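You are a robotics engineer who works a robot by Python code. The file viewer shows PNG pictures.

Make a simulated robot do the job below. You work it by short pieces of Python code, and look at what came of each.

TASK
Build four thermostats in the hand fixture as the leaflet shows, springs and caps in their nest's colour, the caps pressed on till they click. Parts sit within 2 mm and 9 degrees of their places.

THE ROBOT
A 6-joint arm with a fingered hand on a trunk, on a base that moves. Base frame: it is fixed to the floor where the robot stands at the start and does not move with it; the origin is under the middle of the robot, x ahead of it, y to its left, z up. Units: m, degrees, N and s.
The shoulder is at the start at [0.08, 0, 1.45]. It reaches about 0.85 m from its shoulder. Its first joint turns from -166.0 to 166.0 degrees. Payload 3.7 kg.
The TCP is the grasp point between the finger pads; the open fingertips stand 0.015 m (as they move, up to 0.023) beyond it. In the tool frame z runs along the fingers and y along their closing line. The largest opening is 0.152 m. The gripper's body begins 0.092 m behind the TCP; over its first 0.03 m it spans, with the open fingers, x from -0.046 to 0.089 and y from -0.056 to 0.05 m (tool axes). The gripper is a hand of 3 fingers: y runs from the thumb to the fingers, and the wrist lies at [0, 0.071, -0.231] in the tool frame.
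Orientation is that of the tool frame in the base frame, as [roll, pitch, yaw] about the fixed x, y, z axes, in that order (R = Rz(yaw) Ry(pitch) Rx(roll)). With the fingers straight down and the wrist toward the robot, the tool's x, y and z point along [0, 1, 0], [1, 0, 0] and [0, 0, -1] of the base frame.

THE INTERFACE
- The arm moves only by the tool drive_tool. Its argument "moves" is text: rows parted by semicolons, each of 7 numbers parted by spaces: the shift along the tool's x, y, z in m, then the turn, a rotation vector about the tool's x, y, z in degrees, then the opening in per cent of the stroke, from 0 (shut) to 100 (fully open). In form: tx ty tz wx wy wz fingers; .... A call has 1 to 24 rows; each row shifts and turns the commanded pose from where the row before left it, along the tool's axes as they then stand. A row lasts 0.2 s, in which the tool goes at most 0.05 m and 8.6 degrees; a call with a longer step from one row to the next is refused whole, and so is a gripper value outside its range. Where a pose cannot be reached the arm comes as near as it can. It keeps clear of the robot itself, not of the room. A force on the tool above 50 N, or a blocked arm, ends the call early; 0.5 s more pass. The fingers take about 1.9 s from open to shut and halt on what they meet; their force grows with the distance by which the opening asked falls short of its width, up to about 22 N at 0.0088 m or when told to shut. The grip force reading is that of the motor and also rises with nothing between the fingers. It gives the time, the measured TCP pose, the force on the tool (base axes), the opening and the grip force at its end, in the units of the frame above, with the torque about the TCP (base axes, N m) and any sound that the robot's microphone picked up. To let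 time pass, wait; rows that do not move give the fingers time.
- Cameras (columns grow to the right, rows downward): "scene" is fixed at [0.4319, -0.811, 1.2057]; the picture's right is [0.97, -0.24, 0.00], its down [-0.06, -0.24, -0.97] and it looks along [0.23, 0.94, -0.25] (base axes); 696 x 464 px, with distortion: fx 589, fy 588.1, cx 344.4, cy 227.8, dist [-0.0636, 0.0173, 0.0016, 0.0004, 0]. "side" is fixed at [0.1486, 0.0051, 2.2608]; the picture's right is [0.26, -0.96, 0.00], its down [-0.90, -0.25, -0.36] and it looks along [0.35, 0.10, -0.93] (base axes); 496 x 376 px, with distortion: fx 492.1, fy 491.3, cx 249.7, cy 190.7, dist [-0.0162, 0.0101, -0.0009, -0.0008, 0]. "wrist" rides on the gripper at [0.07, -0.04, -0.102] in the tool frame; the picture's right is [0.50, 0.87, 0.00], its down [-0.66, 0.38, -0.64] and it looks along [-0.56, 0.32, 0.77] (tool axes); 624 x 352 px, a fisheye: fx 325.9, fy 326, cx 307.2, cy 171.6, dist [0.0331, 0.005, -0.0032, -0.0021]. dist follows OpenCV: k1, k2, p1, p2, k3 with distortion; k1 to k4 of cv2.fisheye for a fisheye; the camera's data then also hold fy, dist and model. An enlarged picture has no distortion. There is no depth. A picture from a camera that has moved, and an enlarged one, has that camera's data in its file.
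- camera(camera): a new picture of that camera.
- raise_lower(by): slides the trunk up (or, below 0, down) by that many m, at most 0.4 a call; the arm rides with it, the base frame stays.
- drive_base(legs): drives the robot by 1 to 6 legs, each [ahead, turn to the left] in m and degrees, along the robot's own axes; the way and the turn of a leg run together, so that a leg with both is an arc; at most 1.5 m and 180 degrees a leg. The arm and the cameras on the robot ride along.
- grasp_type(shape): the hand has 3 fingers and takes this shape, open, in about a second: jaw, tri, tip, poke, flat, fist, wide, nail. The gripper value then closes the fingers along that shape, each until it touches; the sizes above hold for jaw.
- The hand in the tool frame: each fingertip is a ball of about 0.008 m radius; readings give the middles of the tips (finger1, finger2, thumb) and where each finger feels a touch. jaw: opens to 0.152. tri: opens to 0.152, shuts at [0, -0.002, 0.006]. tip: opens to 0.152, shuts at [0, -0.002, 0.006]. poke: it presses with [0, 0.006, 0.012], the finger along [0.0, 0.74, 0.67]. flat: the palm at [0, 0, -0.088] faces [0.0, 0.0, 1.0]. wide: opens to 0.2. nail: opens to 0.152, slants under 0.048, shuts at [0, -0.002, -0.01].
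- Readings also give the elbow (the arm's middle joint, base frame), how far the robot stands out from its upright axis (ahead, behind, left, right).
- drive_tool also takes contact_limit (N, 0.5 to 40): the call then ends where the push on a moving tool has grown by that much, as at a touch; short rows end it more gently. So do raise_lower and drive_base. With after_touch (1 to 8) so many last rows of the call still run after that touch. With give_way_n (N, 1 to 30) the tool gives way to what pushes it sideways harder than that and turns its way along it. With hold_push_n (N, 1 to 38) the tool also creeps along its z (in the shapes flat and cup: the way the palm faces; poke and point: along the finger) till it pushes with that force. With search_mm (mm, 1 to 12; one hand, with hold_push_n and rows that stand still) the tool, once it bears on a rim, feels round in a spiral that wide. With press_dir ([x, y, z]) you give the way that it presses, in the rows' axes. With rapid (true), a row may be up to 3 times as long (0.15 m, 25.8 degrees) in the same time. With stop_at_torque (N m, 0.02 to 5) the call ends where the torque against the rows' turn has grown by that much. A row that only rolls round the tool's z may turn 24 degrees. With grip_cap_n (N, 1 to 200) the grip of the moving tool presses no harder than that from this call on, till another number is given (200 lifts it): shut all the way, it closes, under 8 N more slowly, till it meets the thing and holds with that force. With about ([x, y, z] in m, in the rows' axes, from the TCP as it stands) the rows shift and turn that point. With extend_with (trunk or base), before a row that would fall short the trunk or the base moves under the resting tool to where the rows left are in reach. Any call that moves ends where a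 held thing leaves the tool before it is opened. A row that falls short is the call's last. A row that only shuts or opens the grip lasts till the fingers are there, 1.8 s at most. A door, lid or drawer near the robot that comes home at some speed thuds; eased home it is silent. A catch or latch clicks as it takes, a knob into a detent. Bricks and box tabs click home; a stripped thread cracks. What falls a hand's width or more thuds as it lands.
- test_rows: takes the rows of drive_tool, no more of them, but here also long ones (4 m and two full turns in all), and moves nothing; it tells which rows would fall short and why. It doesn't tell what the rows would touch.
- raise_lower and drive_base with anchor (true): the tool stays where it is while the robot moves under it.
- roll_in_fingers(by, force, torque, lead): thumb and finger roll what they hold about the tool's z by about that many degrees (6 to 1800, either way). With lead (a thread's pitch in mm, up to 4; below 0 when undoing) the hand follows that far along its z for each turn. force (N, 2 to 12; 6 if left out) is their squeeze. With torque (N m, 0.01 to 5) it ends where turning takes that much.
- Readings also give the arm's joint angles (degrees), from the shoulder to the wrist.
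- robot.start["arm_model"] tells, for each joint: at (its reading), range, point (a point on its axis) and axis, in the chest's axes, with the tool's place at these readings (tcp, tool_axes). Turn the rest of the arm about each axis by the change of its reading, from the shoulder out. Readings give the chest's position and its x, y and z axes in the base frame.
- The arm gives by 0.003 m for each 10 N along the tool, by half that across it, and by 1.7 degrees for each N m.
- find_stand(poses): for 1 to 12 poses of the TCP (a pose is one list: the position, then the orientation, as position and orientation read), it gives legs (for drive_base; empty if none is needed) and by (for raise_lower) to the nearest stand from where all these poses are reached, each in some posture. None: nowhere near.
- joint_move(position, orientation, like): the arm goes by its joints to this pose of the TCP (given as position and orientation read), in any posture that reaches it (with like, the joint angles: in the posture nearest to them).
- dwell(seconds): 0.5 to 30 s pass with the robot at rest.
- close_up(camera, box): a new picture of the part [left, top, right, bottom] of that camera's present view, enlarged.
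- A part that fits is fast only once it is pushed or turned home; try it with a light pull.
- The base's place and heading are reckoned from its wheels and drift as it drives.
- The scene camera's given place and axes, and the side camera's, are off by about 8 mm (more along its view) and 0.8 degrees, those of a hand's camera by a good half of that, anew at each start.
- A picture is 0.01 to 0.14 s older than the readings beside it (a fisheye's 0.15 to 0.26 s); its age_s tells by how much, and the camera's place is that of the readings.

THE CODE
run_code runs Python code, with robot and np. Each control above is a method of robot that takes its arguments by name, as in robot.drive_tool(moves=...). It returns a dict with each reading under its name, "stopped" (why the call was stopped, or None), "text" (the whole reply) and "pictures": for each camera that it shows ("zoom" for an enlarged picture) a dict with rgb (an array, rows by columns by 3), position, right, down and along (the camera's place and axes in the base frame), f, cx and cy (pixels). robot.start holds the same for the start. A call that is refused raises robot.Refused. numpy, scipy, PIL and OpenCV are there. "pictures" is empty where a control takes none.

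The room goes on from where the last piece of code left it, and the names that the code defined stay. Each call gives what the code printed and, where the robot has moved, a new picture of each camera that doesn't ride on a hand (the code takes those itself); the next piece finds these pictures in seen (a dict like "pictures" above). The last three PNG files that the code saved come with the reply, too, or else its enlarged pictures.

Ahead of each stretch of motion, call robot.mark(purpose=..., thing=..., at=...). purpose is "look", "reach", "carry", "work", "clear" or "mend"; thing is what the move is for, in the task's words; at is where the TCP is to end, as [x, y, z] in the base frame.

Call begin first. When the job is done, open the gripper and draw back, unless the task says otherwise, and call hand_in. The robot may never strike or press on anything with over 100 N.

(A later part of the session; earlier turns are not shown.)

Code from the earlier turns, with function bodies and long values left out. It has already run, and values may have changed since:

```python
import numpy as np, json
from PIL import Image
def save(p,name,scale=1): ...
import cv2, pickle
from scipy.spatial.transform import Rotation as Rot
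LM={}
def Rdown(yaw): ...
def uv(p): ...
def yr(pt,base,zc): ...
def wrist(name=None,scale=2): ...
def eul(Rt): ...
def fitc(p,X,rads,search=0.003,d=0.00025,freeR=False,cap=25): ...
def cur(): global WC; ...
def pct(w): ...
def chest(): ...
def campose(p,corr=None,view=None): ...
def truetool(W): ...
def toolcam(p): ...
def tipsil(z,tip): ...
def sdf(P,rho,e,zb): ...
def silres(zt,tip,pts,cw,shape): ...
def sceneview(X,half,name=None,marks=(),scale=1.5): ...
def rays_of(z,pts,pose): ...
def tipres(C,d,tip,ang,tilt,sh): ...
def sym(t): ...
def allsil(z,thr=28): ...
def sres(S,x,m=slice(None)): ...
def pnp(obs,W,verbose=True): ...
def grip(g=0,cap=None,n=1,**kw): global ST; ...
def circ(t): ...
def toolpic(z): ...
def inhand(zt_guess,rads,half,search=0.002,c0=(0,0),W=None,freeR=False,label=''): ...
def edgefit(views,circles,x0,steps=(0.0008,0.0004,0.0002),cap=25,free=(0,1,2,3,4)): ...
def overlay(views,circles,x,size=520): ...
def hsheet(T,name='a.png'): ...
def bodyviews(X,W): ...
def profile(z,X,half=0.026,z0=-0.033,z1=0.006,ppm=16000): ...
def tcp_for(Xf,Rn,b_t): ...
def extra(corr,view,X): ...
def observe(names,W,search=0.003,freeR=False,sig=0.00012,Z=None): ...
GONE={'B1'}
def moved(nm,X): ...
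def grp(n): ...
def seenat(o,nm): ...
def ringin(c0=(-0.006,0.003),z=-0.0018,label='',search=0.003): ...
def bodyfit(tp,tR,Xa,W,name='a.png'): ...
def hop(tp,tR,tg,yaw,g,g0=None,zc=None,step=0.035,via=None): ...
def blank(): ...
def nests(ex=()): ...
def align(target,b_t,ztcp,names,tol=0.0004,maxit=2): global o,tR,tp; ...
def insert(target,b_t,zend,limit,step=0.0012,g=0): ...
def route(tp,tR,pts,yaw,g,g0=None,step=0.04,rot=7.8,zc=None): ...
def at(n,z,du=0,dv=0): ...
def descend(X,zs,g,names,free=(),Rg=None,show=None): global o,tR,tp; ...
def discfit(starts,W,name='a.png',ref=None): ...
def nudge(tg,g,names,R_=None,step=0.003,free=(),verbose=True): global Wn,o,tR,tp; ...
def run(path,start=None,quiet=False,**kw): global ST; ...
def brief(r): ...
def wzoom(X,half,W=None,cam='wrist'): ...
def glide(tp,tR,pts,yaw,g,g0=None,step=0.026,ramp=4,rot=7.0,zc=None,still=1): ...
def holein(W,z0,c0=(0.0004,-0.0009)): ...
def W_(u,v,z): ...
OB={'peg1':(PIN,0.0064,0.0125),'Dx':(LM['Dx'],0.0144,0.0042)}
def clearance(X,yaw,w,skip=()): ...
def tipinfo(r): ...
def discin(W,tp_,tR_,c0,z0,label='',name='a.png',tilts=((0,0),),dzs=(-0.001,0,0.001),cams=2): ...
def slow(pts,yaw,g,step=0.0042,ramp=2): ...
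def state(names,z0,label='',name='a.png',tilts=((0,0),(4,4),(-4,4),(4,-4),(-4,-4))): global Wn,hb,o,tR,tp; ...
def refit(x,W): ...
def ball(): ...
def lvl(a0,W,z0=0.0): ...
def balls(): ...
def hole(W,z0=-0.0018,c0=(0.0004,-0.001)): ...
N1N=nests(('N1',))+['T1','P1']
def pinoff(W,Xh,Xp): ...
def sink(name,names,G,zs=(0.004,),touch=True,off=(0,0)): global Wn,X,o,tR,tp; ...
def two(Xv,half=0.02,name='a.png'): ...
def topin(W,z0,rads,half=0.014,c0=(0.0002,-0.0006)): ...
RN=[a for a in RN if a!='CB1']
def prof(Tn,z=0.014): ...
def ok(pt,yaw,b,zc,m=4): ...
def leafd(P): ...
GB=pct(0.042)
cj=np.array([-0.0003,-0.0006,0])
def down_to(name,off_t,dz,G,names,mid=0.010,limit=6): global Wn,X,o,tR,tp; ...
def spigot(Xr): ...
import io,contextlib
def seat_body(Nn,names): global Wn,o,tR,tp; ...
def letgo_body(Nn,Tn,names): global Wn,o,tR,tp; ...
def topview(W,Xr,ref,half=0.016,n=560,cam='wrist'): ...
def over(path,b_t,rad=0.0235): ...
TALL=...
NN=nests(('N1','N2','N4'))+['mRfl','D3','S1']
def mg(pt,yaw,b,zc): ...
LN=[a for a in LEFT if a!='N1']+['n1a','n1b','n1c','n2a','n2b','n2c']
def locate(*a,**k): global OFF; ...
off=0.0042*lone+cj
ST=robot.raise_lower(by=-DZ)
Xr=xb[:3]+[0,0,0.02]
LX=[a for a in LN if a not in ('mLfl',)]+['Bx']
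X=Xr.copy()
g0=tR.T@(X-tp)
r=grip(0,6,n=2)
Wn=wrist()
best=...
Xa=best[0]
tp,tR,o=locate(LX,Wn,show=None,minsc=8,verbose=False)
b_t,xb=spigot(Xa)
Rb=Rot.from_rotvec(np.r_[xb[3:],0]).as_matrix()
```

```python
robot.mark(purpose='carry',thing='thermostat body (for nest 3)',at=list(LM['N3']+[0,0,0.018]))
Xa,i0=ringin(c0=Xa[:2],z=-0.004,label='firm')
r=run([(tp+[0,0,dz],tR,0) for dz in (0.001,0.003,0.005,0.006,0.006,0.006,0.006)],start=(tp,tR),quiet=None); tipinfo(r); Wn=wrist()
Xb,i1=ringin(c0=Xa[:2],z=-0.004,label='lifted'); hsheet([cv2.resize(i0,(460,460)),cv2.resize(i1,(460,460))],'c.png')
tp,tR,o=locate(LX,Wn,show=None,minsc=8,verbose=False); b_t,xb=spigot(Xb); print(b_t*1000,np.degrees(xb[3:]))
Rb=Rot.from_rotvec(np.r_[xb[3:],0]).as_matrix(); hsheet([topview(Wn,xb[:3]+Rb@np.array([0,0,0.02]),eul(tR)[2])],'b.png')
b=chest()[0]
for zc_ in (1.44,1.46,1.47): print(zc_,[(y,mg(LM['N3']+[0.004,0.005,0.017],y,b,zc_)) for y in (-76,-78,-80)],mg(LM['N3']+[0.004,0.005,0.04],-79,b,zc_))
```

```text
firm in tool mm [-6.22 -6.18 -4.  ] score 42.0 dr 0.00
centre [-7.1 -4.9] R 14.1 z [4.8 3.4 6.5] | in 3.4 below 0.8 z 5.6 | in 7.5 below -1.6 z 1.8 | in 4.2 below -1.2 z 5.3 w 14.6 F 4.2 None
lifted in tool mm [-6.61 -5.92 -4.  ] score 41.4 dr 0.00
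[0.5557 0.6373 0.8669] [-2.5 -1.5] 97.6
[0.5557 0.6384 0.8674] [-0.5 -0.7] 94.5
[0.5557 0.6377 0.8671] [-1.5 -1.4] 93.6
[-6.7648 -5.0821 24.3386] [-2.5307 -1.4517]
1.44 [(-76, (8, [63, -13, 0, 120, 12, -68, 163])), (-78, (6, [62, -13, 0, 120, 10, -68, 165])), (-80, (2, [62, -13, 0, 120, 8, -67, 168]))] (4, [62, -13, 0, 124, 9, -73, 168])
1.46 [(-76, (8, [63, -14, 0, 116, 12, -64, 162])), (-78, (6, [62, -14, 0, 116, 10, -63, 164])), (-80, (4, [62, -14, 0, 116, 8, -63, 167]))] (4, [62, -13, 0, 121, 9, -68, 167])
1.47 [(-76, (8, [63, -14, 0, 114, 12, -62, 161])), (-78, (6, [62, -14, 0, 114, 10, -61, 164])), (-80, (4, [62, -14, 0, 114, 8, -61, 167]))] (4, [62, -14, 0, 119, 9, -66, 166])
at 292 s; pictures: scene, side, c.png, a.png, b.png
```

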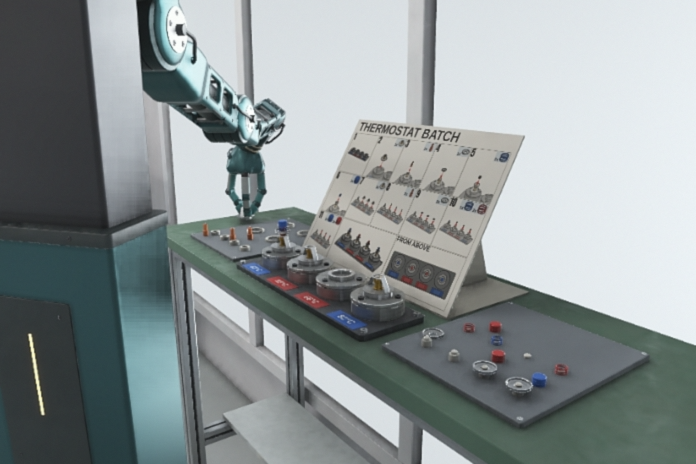

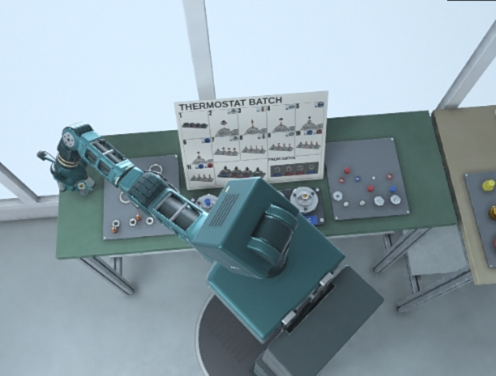

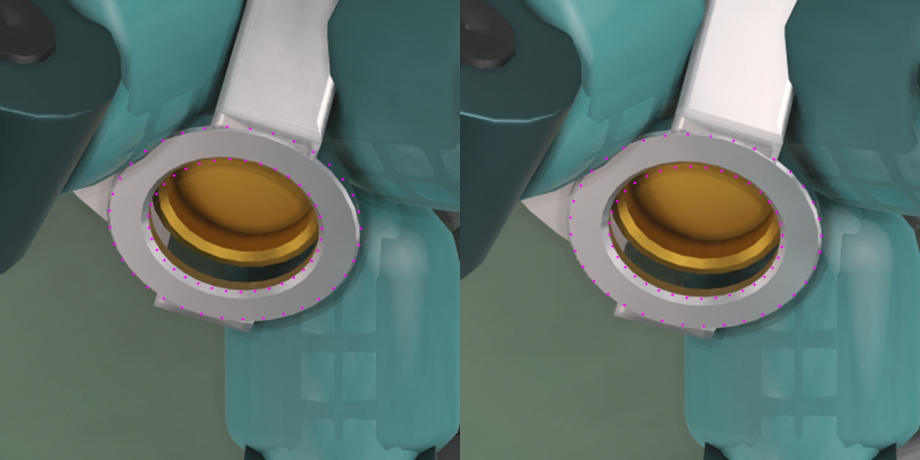

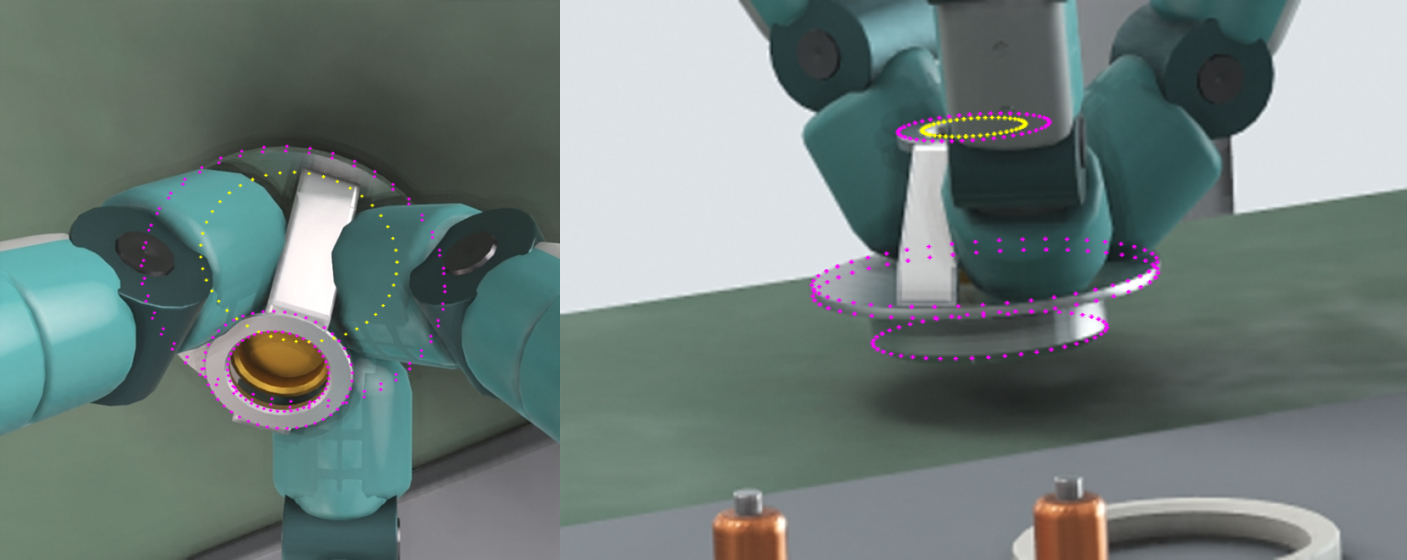

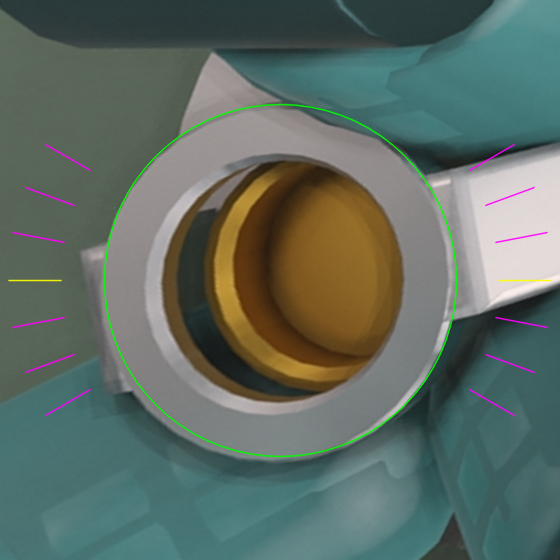

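```python
import inspect
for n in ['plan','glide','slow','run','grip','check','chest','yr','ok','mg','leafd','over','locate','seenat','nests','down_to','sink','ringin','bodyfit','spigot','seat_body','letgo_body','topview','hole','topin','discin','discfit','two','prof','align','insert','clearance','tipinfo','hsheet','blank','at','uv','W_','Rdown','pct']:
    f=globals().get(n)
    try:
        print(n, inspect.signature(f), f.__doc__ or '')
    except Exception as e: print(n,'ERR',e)
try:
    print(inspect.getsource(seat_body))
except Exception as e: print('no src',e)
print(tp, eul(tR))
print({k:np.round(v,4).tolist() for k,v in LM.items()})
print(GONE, LN, LX, NN, RN, N1N)
print(TALL)
print(OB)
```

```text
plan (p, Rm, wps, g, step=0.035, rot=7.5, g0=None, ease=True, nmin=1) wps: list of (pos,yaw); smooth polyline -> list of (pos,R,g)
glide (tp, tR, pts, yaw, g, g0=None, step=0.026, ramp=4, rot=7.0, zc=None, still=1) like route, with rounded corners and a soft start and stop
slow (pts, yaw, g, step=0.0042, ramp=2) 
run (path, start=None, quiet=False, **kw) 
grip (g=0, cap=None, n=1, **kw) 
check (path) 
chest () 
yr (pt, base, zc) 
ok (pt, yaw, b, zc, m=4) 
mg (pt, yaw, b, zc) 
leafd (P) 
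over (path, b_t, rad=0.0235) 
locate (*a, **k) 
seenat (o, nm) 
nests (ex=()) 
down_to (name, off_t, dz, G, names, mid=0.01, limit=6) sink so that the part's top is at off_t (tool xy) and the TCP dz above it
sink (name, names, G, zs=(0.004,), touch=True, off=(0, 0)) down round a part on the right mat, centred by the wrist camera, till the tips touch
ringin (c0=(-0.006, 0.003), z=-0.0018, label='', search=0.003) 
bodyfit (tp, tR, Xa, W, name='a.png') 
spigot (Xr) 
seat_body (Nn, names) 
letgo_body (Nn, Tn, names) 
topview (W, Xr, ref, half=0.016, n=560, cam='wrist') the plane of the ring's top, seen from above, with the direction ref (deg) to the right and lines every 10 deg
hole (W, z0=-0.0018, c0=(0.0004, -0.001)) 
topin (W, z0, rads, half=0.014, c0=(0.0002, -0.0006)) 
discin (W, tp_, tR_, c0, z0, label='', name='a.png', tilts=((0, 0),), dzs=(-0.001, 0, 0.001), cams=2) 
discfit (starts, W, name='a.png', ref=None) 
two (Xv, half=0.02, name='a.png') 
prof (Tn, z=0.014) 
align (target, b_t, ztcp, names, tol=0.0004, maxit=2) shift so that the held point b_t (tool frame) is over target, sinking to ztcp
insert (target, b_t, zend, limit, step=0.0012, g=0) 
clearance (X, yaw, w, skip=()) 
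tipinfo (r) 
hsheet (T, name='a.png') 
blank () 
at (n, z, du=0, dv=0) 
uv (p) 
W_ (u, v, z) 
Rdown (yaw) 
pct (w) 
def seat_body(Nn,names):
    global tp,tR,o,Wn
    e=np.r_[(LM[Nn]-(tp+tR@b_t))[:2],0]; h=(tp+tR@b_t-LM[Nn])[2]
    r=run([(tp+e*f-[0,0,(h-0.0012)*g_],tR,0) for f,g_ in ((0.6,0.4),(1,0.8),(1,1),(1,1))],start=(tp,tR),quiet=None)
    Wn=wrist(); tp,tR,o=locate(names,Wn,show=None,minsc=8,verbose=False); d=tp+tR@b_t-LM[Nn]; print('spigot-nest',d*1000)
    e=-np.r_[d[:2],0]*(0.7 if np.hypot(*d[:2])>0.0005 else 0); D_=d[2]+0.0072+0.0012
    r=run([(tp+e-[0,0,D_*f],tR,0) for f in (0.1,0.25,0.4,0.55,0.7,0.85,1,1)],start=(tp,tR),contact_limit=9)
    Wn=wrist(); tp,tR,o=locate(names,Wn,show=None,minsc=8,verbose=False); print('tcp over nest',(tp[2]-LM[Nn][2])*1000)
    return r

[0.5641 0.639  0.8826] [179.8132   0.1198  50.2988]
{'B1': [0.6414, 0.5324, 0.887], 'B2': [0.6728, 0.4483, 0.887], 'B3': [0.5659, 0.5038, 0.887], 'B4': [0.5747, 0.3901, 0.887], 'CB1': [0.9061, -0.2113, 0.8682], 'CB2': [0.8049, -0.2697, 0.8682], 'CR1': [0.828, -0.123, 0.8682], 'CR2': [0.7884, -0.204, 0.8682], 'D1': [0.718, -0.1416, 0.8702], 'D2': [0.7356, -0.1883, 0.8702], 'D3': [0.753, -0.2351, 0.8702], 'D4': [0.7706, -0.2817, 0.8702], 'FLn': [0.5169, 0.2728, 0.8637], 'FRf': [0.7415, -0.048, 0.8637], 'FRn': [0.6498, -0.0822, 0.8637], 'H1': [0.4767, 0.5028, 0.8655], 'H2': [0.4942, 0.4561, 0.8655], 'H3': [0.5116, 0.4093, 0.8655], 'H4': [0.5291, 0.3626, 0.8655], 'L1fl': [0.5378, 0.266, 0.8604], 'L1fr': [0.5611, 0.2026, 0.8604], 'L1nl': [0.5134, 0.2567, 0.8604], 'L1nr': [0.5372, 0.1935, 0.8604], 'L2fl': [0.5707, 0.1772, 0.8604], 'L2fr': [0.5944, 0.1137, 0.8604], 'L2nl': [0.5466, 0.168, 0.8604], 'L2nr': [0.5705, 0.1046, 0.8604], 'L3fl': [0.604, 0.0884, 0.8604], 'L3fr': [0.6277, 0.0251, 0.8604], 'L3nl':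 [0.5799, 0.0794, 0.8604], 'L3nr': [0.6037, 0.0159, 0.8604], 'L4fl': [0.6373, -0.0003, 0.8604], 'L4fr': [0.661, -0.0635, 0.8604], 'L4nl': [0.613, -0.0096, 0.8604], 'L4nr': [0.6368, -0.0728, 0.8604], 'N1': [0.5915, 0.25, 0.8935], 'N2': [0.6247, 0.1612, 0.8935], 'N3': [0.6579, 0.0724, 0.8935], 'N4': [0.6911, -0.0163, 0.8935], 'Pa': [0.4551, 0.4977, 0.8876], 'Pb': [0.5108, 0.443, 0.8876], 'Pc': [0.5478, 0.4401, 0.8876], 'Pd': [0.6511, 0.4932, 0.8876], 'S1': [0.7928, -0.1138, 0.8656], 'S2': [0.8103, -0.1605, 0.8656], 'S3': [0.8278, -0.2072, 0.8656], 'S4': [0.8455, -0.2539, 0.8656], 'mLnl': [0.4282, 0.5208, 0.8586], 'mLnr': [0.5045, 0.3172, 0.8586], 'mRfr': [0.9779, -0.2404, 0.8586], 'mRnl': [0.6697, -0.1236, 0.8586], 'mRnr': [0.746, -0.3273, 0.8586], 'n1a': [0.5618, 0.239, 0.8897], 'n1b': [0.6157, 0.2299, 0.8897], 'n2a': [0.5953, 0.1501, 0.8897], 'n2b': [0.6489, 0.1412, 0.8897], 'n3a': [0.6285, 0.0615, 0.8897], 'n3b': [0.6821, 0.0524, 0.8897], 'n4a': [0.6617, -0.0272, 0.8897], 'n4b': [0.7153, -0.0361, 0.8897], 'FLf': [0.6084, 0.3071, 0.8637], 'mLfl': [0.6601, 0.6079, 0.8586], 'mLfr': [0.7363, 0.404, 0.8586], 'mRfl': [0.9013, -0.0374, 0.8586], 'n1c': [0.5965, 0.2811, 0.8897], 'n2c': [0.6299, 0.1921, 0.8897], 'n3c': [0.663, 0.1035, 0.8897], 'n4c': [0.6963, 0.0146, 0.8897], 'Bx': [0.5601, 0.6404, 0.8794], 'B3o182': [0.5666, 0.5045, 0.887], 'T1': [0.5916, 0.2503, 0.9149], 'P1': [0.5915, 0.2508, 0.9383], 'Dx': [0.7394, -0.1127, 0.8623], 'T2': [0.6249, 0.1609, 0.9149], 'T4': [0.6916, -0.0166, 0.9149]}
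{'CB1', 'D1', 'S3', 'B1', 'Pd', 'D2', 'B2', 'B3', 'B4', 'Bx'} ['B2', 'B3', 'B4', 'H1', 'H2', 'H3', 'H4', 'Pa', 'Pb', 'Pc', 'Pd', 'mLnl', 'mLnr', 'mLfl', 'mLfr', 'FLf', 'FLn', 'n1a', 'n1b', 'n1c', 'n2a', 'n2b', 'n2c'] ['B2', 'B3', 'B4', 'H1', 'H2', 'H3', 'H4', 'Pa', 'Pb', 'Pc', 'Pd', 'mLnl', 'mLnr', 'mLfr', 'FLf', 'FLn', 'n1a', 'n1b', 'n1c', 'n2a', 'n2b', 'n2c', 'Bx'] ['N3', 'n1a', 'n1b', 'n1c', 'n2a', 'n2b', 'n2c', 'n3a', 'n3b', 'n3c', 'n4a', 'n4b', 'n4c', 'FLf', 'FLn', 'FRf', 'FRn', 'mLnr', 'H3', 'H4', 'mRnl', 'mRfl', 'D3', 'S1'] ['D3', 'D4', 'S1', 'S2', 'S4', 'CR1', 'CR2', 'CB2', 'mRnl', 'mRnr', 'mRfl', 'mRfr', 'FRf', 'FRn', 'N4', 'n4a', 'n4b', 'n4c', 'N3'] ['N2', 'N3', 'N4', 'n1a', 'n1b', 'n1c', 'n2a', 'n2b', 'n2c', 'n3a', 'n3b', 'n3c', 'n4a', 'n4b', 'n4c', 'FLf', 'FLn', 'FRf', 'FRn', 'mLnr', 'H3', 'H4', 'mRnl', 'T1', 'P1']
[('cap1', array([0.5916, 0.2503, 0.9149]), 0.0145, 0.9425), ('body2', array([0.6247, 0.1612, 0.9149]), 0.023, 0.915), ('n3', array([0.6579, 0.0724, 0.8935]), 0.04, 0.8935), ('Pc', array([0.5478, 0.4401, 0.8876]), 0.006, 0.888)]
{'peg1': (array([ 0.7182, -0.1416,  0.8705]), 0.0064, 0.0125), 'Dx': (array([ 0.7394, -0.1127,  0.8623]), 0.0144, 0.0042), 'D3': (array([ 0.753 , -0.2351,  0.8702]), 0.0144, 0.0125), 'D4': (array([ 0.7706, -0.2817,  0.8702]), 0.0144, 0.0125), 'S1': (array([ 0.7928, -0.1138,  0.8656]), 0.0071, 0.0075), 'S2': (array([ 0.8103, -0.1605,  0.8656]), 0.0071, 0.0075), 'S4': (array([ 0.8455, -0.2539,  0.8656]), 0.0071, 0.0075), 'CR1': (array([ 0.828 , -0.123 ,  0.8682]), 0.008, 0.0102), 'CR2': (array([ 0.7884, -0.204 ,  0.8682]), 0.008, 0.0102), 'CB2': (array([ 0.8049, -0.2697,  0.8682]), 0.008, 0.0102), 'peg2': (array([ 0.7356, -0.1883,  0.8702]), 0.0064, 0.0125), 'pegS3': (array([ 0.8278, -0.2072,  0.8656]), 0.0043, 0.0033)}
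at 292 s; pictures: none, as the robot has not moved
```

```python
b,zc=chest(); print(b,zc, ST['position'], b_t, Xb)
for z in (1.40,1.44,1.455,1.47):
    for yw in (-75,-78,-81):
        pt=LM['N3']+[0,0,0.030]-Rdown(yw)@np.r_[b_t[:2],0]
        print(z,yw,mg(pt,yw,b,z))
```

```text
[0.337, 0.0015, 60.1] 1.2653 [0.5581, 0.6417, 0.8824] [-0.0068 -0.0051  0.0243] [-0.0066 -0.0059 -0.004 ]
1.4 -75 (8, [67, -12, 0, 131, 14, -81, 161])
1.4 -78 (6, [66, -12, 0, 131, 11, -80, 164])
1.4 -81 (4, [65, -12, 0, 131, 9, -80, 168])
1.44 -75 (12, [67, -14, 0, 123, 14, -72, 158])
1.44 -78 (8, [66, -14, 0, 123, 12, -71, 162])
1.44 -81 (4, [65, -14, 0, 124, 9, -70, 166])
1.455 -75 (12, [67, -14, 0, 120, 15, -69, 158])
1.455 -78 (8, [66, -15, 0, 121, 12, -68, 162])
1.455 -81 (6, [65, -15, 0, 121, 10, -67, 166])
1.47 -75 (12, [67, -15, 0, 117, 15, -65, 157])
1.47 -78 (8, [66, -15, 0, 118, 13, -64, 161])
1.47 -81 (6, [65, -15, 0, 118, 10, -64, 165])
at 292 s; pictures: none, as the robot has not moved
```

```python
robot.mark(purpose='carry',thing='body to nest 3',at=[float(x) for x in LM['N3']+[0,0,0.03]])
ST=robot.raise_lower(by=0.185); brief(ST); cur()
Wn=wrist(); tp,tR,o=locate(LX,Wn,show=None,minsc=8)
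Xb2,im=ringin(c0=Xb[:2],z=Xb[2]); 
Image.fromarray(im).save('a.png'); save(Wn,'b.png',2)
print(chest())
```

```text
t: 295.3 | contact_force: [-0.4, 0.9, 0.3] | grip_width: 0.0138 | grip_force: 4.8 | fingertips: [[0.0036, 0.0023, 0.0051], [-0.0122, 0.0075, 0.0038], [0.0001, -0.017, 0.0065]] | touch: [[0.0019, 0.0002, 0.0074], [-0.0097, 0.0012, 0.002], [-0.0008, -0.0146, 0.0043]]
tool [0.5629 0.6385 1.0681] [179.8   -0.02  50.37] vs reading [ 5.1 -2.6  1.8] resid {'mLfr': (-0.0, 0.1), 'FLf': (-0.1, 0.1), 'n1a': (0.0, 0.1), 'n1b': (0.0, -0.1), 'n1c': (-0.0, -0.3), 'n2b': (0.5, -0.0), 'n2c': (-0.1, 0.1)}
 in tool mm [-8.18 -7.14 -4.  ] score 38.9 dr 0.00
([0.337, 0.0015, 60.1], 1.4494)
at 295 s; pictures: scene, side, a.png, b.png
```

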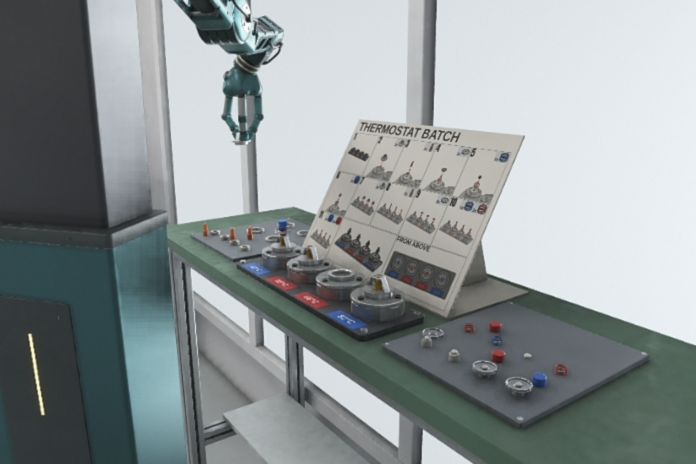

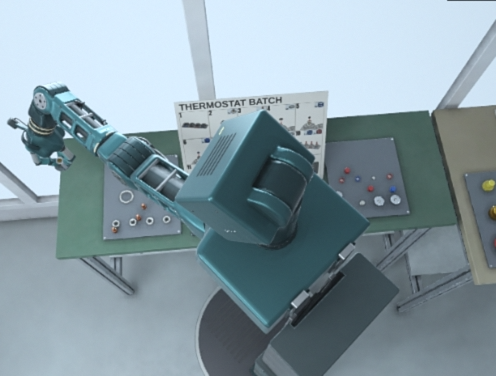

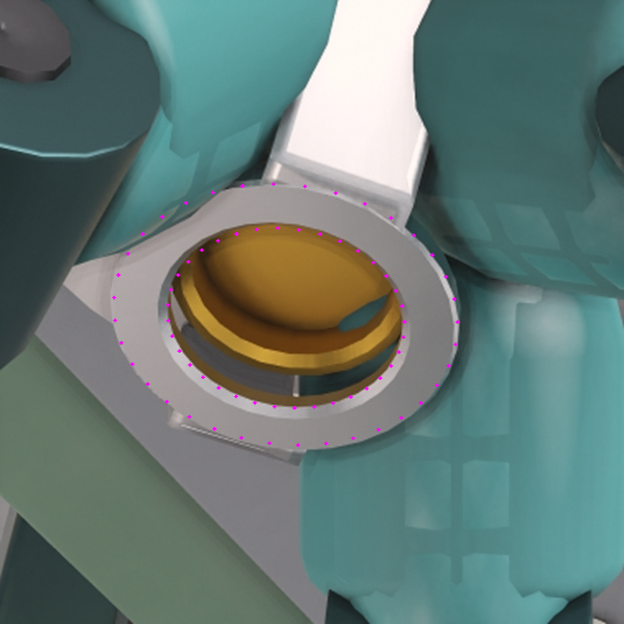

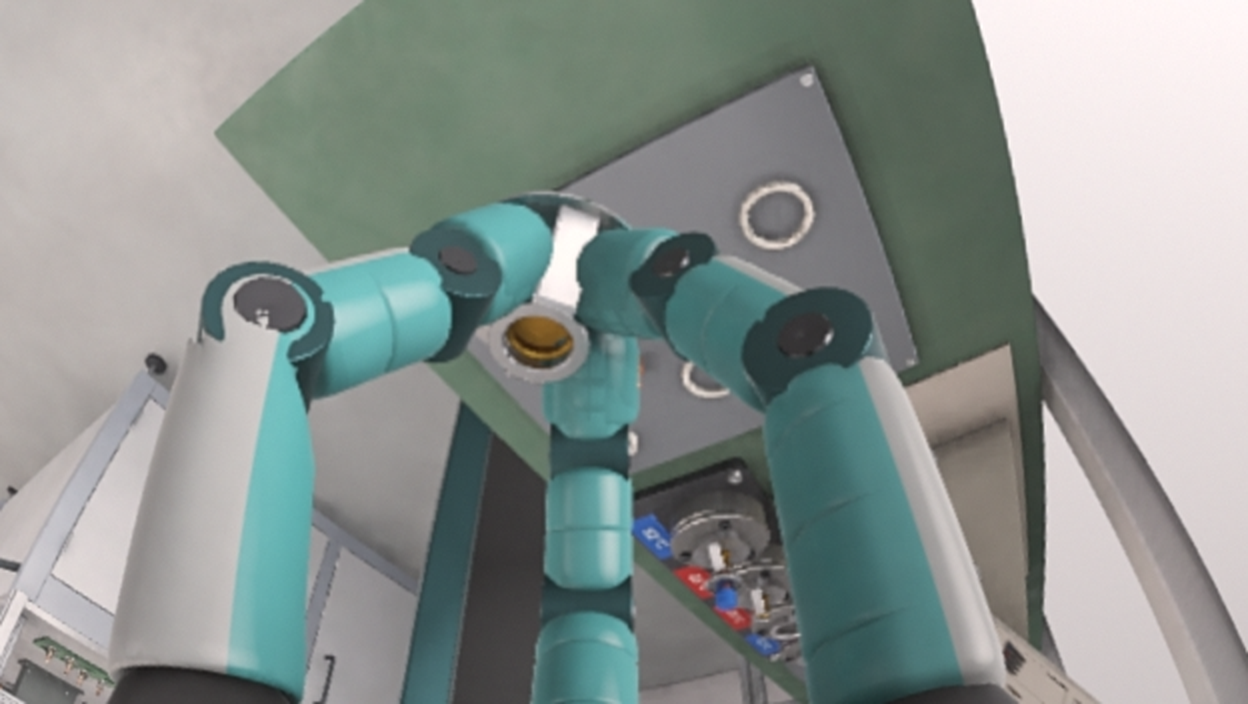

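```python
bt2,xb=spigot(Xb2); print(bt2*1000, np.degrees(xb[3:]))
im=topview(Wn,tp+tR@Xb2,eul(tR)[2]+11.5); Image.fromarray(im).save('b.png')
```

```text
[0.5524 0.6353 1.0512] [-2.7 -1.5] 92.8
[0.5524 0.6353 1.0512] [-2.6 -1.4] 92.9
[0.5524 0.6342 1.0506] [-4.3 -2. ] 96.6
[-10.3658  -4.8181  26.1218] [-4.3131 -2.014 ]
at 295 s; pictures: a.png, b.png
```

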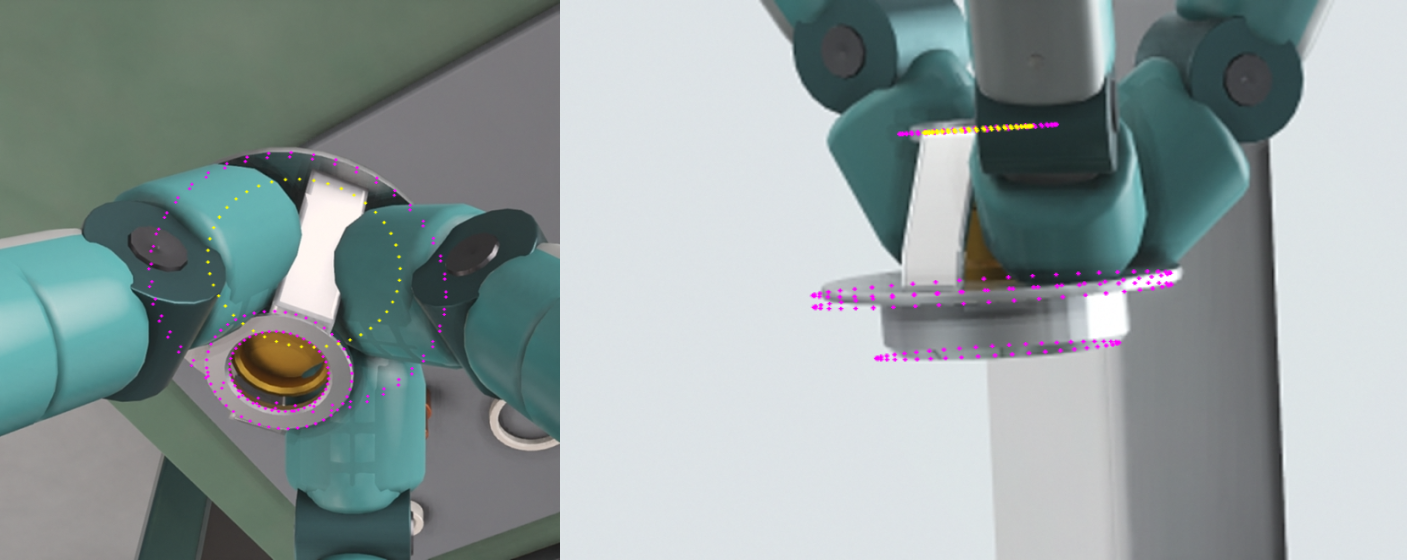

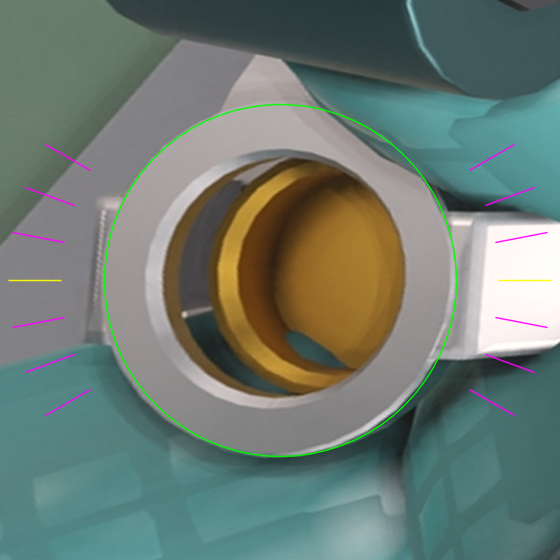

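```python
Xb=Xb2; b_t=np.array([-0.0092,-0.0052,0.0255])
yw=-80
tg=LM['N3']+[0,0,0.009]-Rdown(yw)@b_t
pts=[W_(0.665,0.16,1.005),W_(0.665,0.02,0.992),W_(0.655,-0.09,0.972),np.r_[tg[:2],tg[2]+0.022],tg]
path,bad=glide(tp,tR,pts,yw,0,step=0.026)
print(len(path),bad,over(path,b_t))
for p_,R_,g_ in path[::2]:
    print(np.round(uv(p_),3),round(eul(R_)[2]),mg(p_,eul(R_)[2],*chest())[0],'cam-leaf %.3f'%leafd(p_+R_@[0.07,-0.04,-0.102]),'wrist %.3f'%leafd(p_+R_@[0,0.071,-0.231]),'body %.3f'%leafd(p_+R_@b_t))
blank()
```

```text
30 [] [('cap1', 20), ('body2', 22), ('n3', 9), ('Pc', 101)]
[0.75  0.398 1.067] 50 16 cam-leaf 0.390 wrist 0.319 body 0.317
[0.742 0.377 1.062] 45 16 cam-leaf 0.365 wrist 0.301 body 0.299
[0.728 0.337 1.051] 35 16 cam-leaf 0.317 wrist 0.272 body 0.263
[0.711 0.29  1.039] 24 16 cam-leaf 0.261 wrist 0.251 body 0.224
[0.695 0.244 1.027] 13 16 cam-leaf 0.206 wrist 0.243 body 0.187
[0.678 0.197 1.015] 2 16 cam-leaf 0.155 wrist 0.248 body 0.154
[0.666 0.149 1.005] -9 12 cam-leaf 0.114 wrist 0.260 body 0.126
[0.665 0.099 0.999] -20 12 cam-leaf 0.095 wrist 0.268 body 0.103
[0.665 0.048 0.995] -31 8 cam-leaf 0.096 wrist 0.274 body 0.097
[ 0.663 -0.002  0.988] -42 8 cam-leaf 0.101 wrist 0.279 body 0.093
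[ 0.658 -0.052  0.979] -53 6 cam-leaf 0.108 wrist 0.283 body 0.091
[ 0.652 -0.101  0.969] -64 6 cam-leaf 0.119 wrist 0.285 body 0.090
[ 0.641 -0.148  0.956] -75 6 cam-leaf 0.133 wrist 0.289 body 0.092
[ 0.635 -0.17   0.94 ] -80 6 cam-leaf 0.135 wrist 0.284 body 0.087
[ 0.635 -0.171  0.928] -80 6 cam-leaf 0.130 wrist 0.278 body 0.082
at 295 s; pictures: a.png
```

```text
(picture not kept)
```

```python
r=run(path,start=(tp,tR))
names=nests(('N1','N2','N3','N4'))+['T2','T4']
Wn=wrist(); tp,tR,o=locate(names,Wn,show=None,minsc=8)
Xb,im=ringin(c0=Xb[:2],z=Xb[2]); b_t,xb=spigot(Xb); print(b_t*1000, np.degrees(xb[3:]), 'spigot-nest',(tp+tR@b_t-LM['N3'])*1000)
Image.fromarray(topview(Wn,tp+tR@Xb,110.5)).save('b.png')
```

```text
t: 302.1 | contact_force: [0.3, 0.4, -1.3] | grip_width: 0.0142 | grip_force: 3.7 | fingertips: [[0.0037, 0.0016, 0.0044], [-0.0122, 0.0075, 0.0038], [-0.0003, -0.0152, 0.0062]] | touch: [[0.0023, -0.002, 0.005], [-0.0098, 0.0007, 0.0032], [-0.0004, -0.014, 0.0064]]
tool [0.6541 0.0658 0.9258] [179.88   0.07 -80.16] vs reading [ 0.3 -0.3  0.4] resid {'n1a': (0.1, 0.1), 'n1b': (-0.1, 0.1), 'n2b': (-0.1, 0.0), 'n2c': (-0.0, 0.2), 'n3b': (0.0, -0.0), 'mLnr': (-0.1, 0.0), 'H4': (0.2, -0.5), 'T2': (0.1, -0.1)}
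 in tool mm [-8.14 -6.91 -4.  ] score 38.1 dr 0.00
[0.6588 0.0745 0.9102] [-0.6  3.3] 84.1
[0.6588 0.0745 0.9102] [-0.6  3.3] 84.1
[0.6588 0.0745 0.9102] [-0.6  3.3] 84.2
[-7.757  -5.7389 24.1207] [-0.5788  3.2791] spigot-nest [0.4371 2.0377 8.1293]
at 302 s; pictures: scene, side, a.png, b.png
```

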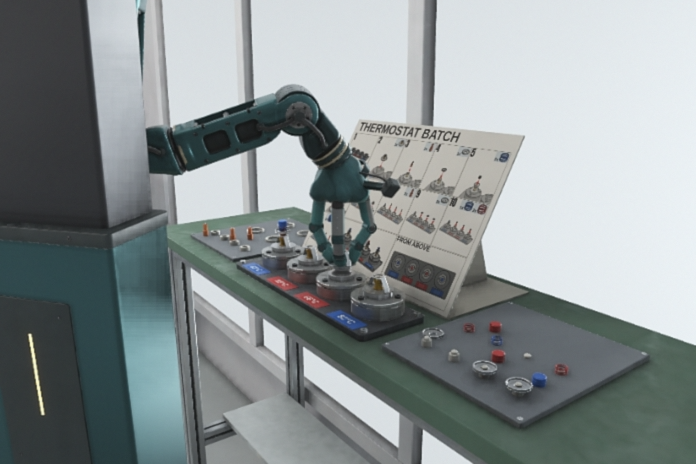

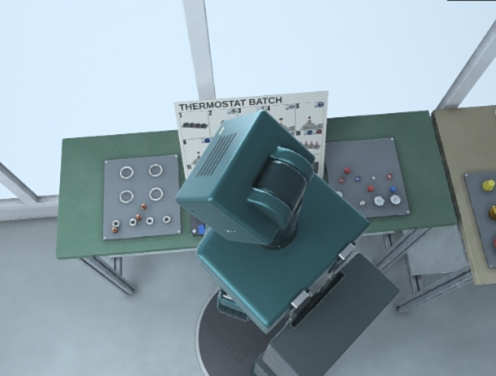

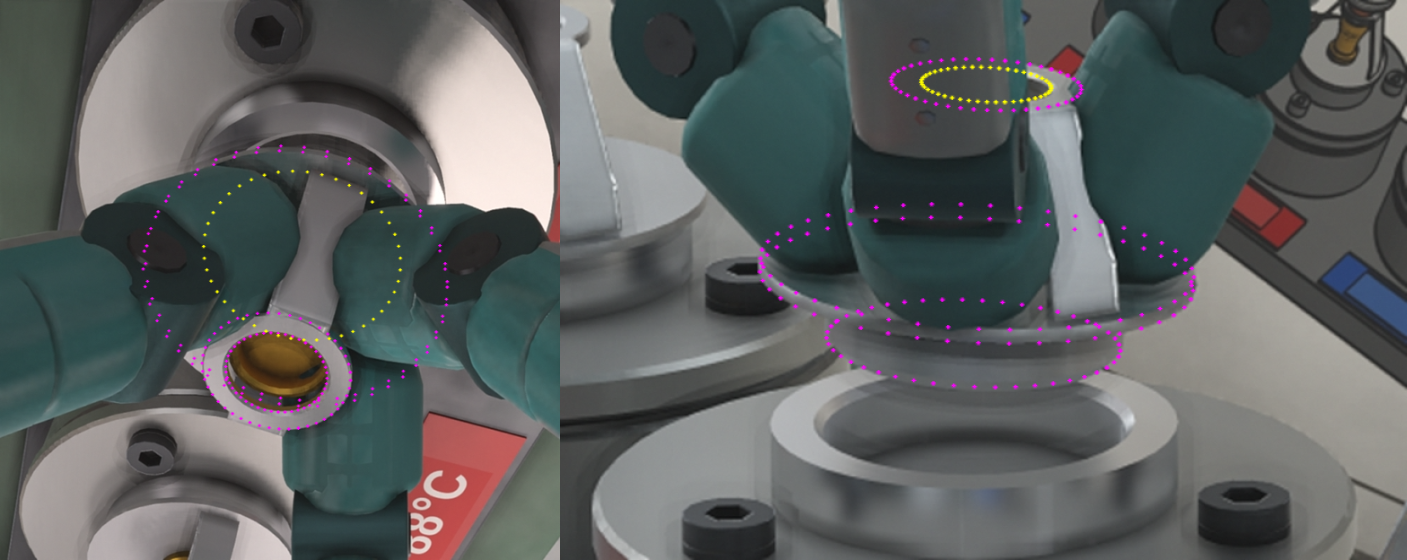

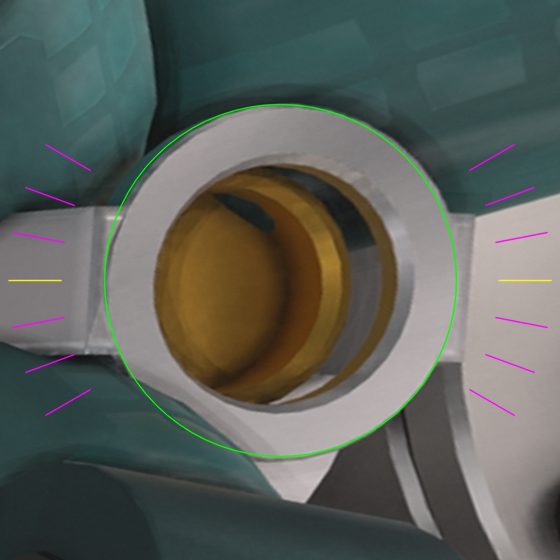

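```python
r=seat_body('N3',names); two(LM['N3']+[0,0,0.008],0.032)
```

```text
spigot-nest [ 0.7151 -0.7467  1.2289]
t: 305.2 | contact_force: [-1.4, -0.1, 4.0] | grip_width: 0.0148 | grip_force: 6.4 | fingertips: [[0.0037, 0.0016, 0.0044], [-0.0122, 0.0075, 0.0038], [0.0006, -0.0164, 0.0054]] | touch: [[0.0017, -0.0005, 0.0062], [-0.0102, 0.0014, 0.0019], [-0.0022, -0.0133, 0.0078]]
tcp over nest 16.996506930048394
at 305 s; pictures: scene, side, a.png
```

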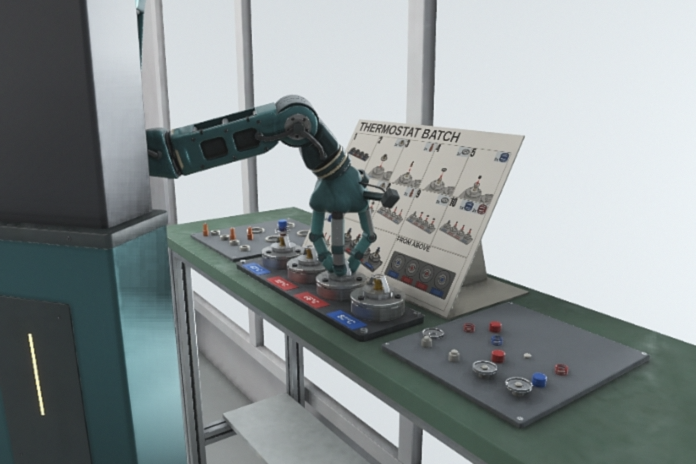

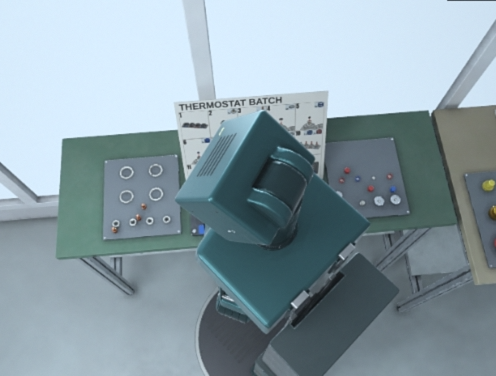

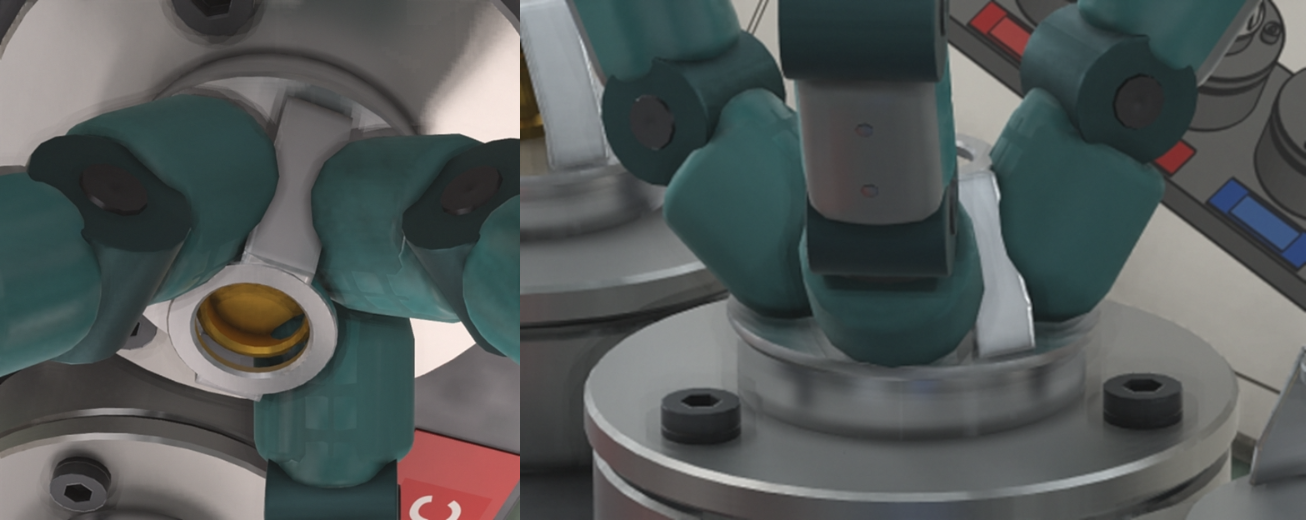

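```python
robot.mark(purpose='clear',thing='body in nest 3',at=[float(x) for x in tp+[0,0,0.031]])
letgo_body('N3','T3',names)
X=seenat(o,'T3') if 'T3' in o else LM['T3']
Image.fromarray(topview(Wn,X,110.5)).save('a.png'); print(tp,eul(tR))
```

```text
T3 [ 0.2621 -0.2868  0.    ]
[0.6537 0.0632 0.9393] [179.9873   0.0381 -80.1345]
at 307 s; pictures: scene, side, b.png, a.png
```

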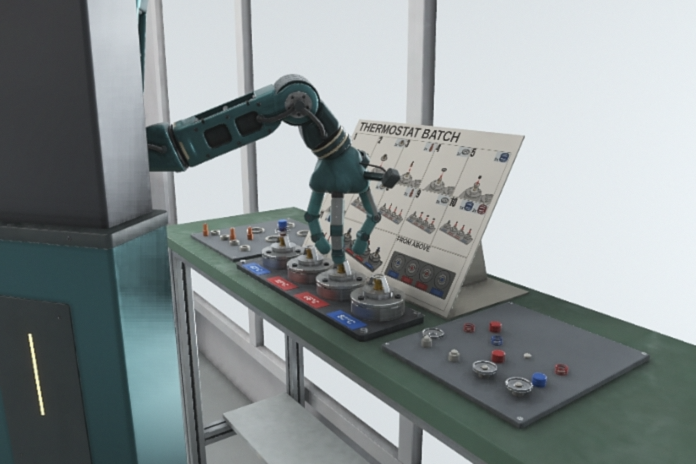

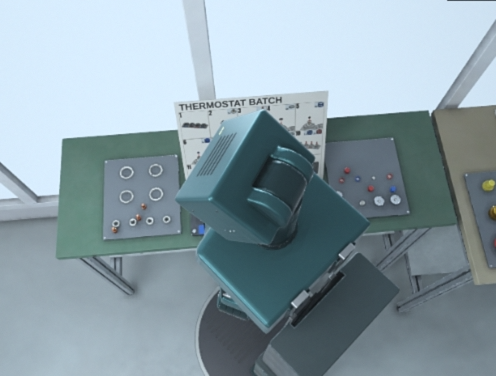

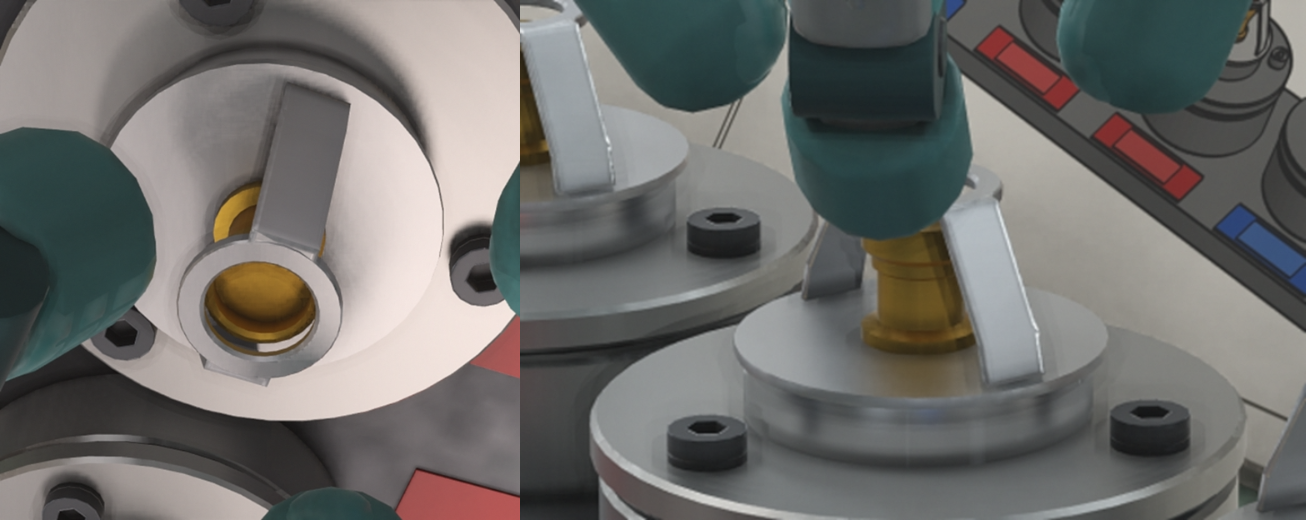

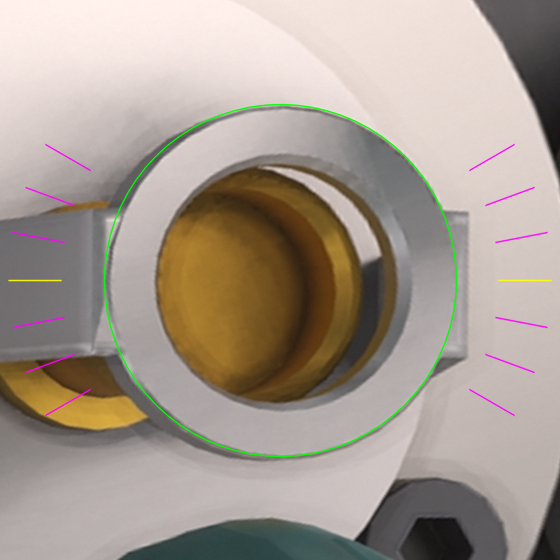

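```python
LM['T3']=X.copy()
TALL=[('cap1',LM['T1'],0.0145,0.9425),('body2',LM['T2'],0.023,0.915),('body3',LM['T3'],0.023,0.915),('body4',LM['T4'],0.023,0.915),('Pc',LM['Pc'],0.006,0.888),('Pb',LM['Pb'],0.006,0.888),('Pa',LM['Pa'],0.006,0.888)]
b,zc=chest(); print(b,zc)
for n in ('Pa','Pb','Pc'):
    print(n,yr(LM[n]-[0,0,0.002],b,zc),yr(LM[n]+[0,0,0.05],b,zc))
for n in ('T2','T3','T4'):
    print(n,yr(LM[n]+[0,0,0.02],b,zc),yr(LM[n]+[0,0,0.06],b,zc))
GP=pct(0.022)
yw=25
tg=LM['Pc']-Rdown(yw)@cj+[-0.0032,0.0012,0.020]
pts=[tp+[0,0,0.022],W_(0.655,-0.07,0.982),W_(0.665,0.05,0.985),W_(0.662,0.18,0.95),np.r_[tg[:2],tg[2]+0.018],tg]
path,bad=glide(tp,tR,pts,yw,GP,g0=GB,step=0.04,ramp=3)
tipb=np.array([0,0,0.0166])
print(len(path),bad,over(path,tipb,rad=0.035))
for p_,R_,g_ in path[::2]:
    print(np.round(uv(p_),3),round(eul(R_)[2]),mg(p_,eul(R_)[2],*chest())[0],'cam-leaf %.3f'%leafd(p_+R_@[0.07,-0.04,-0.102]))
blank()
```

```text
[0.337, 0.0015, 60.1] 1.4493
Pa (0, 165) (0, 90)
Pb (-10, 95) (-5, 75)
Pc (-15, 90) (-10, 70)
T2 (-60, 10) (-60, 0)
T3 (-80, -10) (-75, -20)
T4 (-95, -20) (-90, -30)
21 [] [('cap1', 19), ('body2', 39), ('body3', 15), ('Pc', 3), ('Pb', 3)]
[ 0.634 -0.17   0.947] -80 6 cam-leaf 0.140
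[ 0.639 -0.15   0.965] -75 6 cam-leaf 0.140
[ 0.648 -0.102  0.975] -62 8 cam-leaf 0.123
[ 0.656 -0.052  0.982] -48 12 cam-leaf 0.108
[ 0.661 -0.001  0.984] -35 16 cam-leaf 0.096
[0.664 0.049 0.983] -21 16 cam-leaf 0.087
[0.664 0.1   0.972] -8 16 cam-leaf 0.082
[0.663 0.151 0.958] 6 16 cam-leaf 0.114
[0.663 0.2   0.938] 19 16 cam-leaf 0.167
[0.665 0.222 0.915] 25 16 cam-leaf 0.190
[0.665 0.222 0.908] 25 16 cam-leaf 0.189
at 307 s; pictures: a.png
```

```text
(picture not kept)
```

```python
robot.mark(purpose='reach',thing='piston',at=[float(x) for x in LM['Pc']-[0,0,0.002]])
r=run(path,start=(tp,tR))
PN=['H1','H2','H3','H4','Pa','Pb','Pc','mLnl','mLnr','mLfl','mLfr','FLf','FLn','n1a','n1b','n1c','n2a','n2b','n2c']
Wn=wrist(); tp,tR,o=locate(PN,Wn,show='a.png',minsc=8,free=('Pa','Pb','Pc'))
X=seenat(o,'Pc') if 'Pc' in o else LM['Pc']; print('piston in tool',tR.T@(X-tp)*1000); save(Wn,'b.png',2)
```

```text
t: 311.4 | contact_force: [-0.1, -0.4, 0.9] | grip_width: 0.0224 | grip_force: 0.0 | fingertips: [[0.0173, 0.01, 0.0057], [-0.0178, 0.0098, 0.0052], [0.0, -0.0202, 0.006]]
tool [0.545  0.4392 0.9103] [-179.73    0.21   25.06] vs reading [ 5.7 -1.   1.7] resid {'H1': (-0.1, -0.1), 'H4': (-0.0, 0.1), 'Pa': (0.0, 0.1), 'Pb': (1.3, -0.9), 'Pc': (-0.1, 0.1), 'mLnl': (0.0, 0.0), 'mLnr': (0.0, 0.1), 'FLn': (0.0, -0.1), 'n1b': (0.3, -0.1), 'n2c': (-0.1, -0.1)}
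piston in tool [ 3.0314  0.4375 22.6006]
at 311 s; pictures: scene, side, a.png, b.png
```

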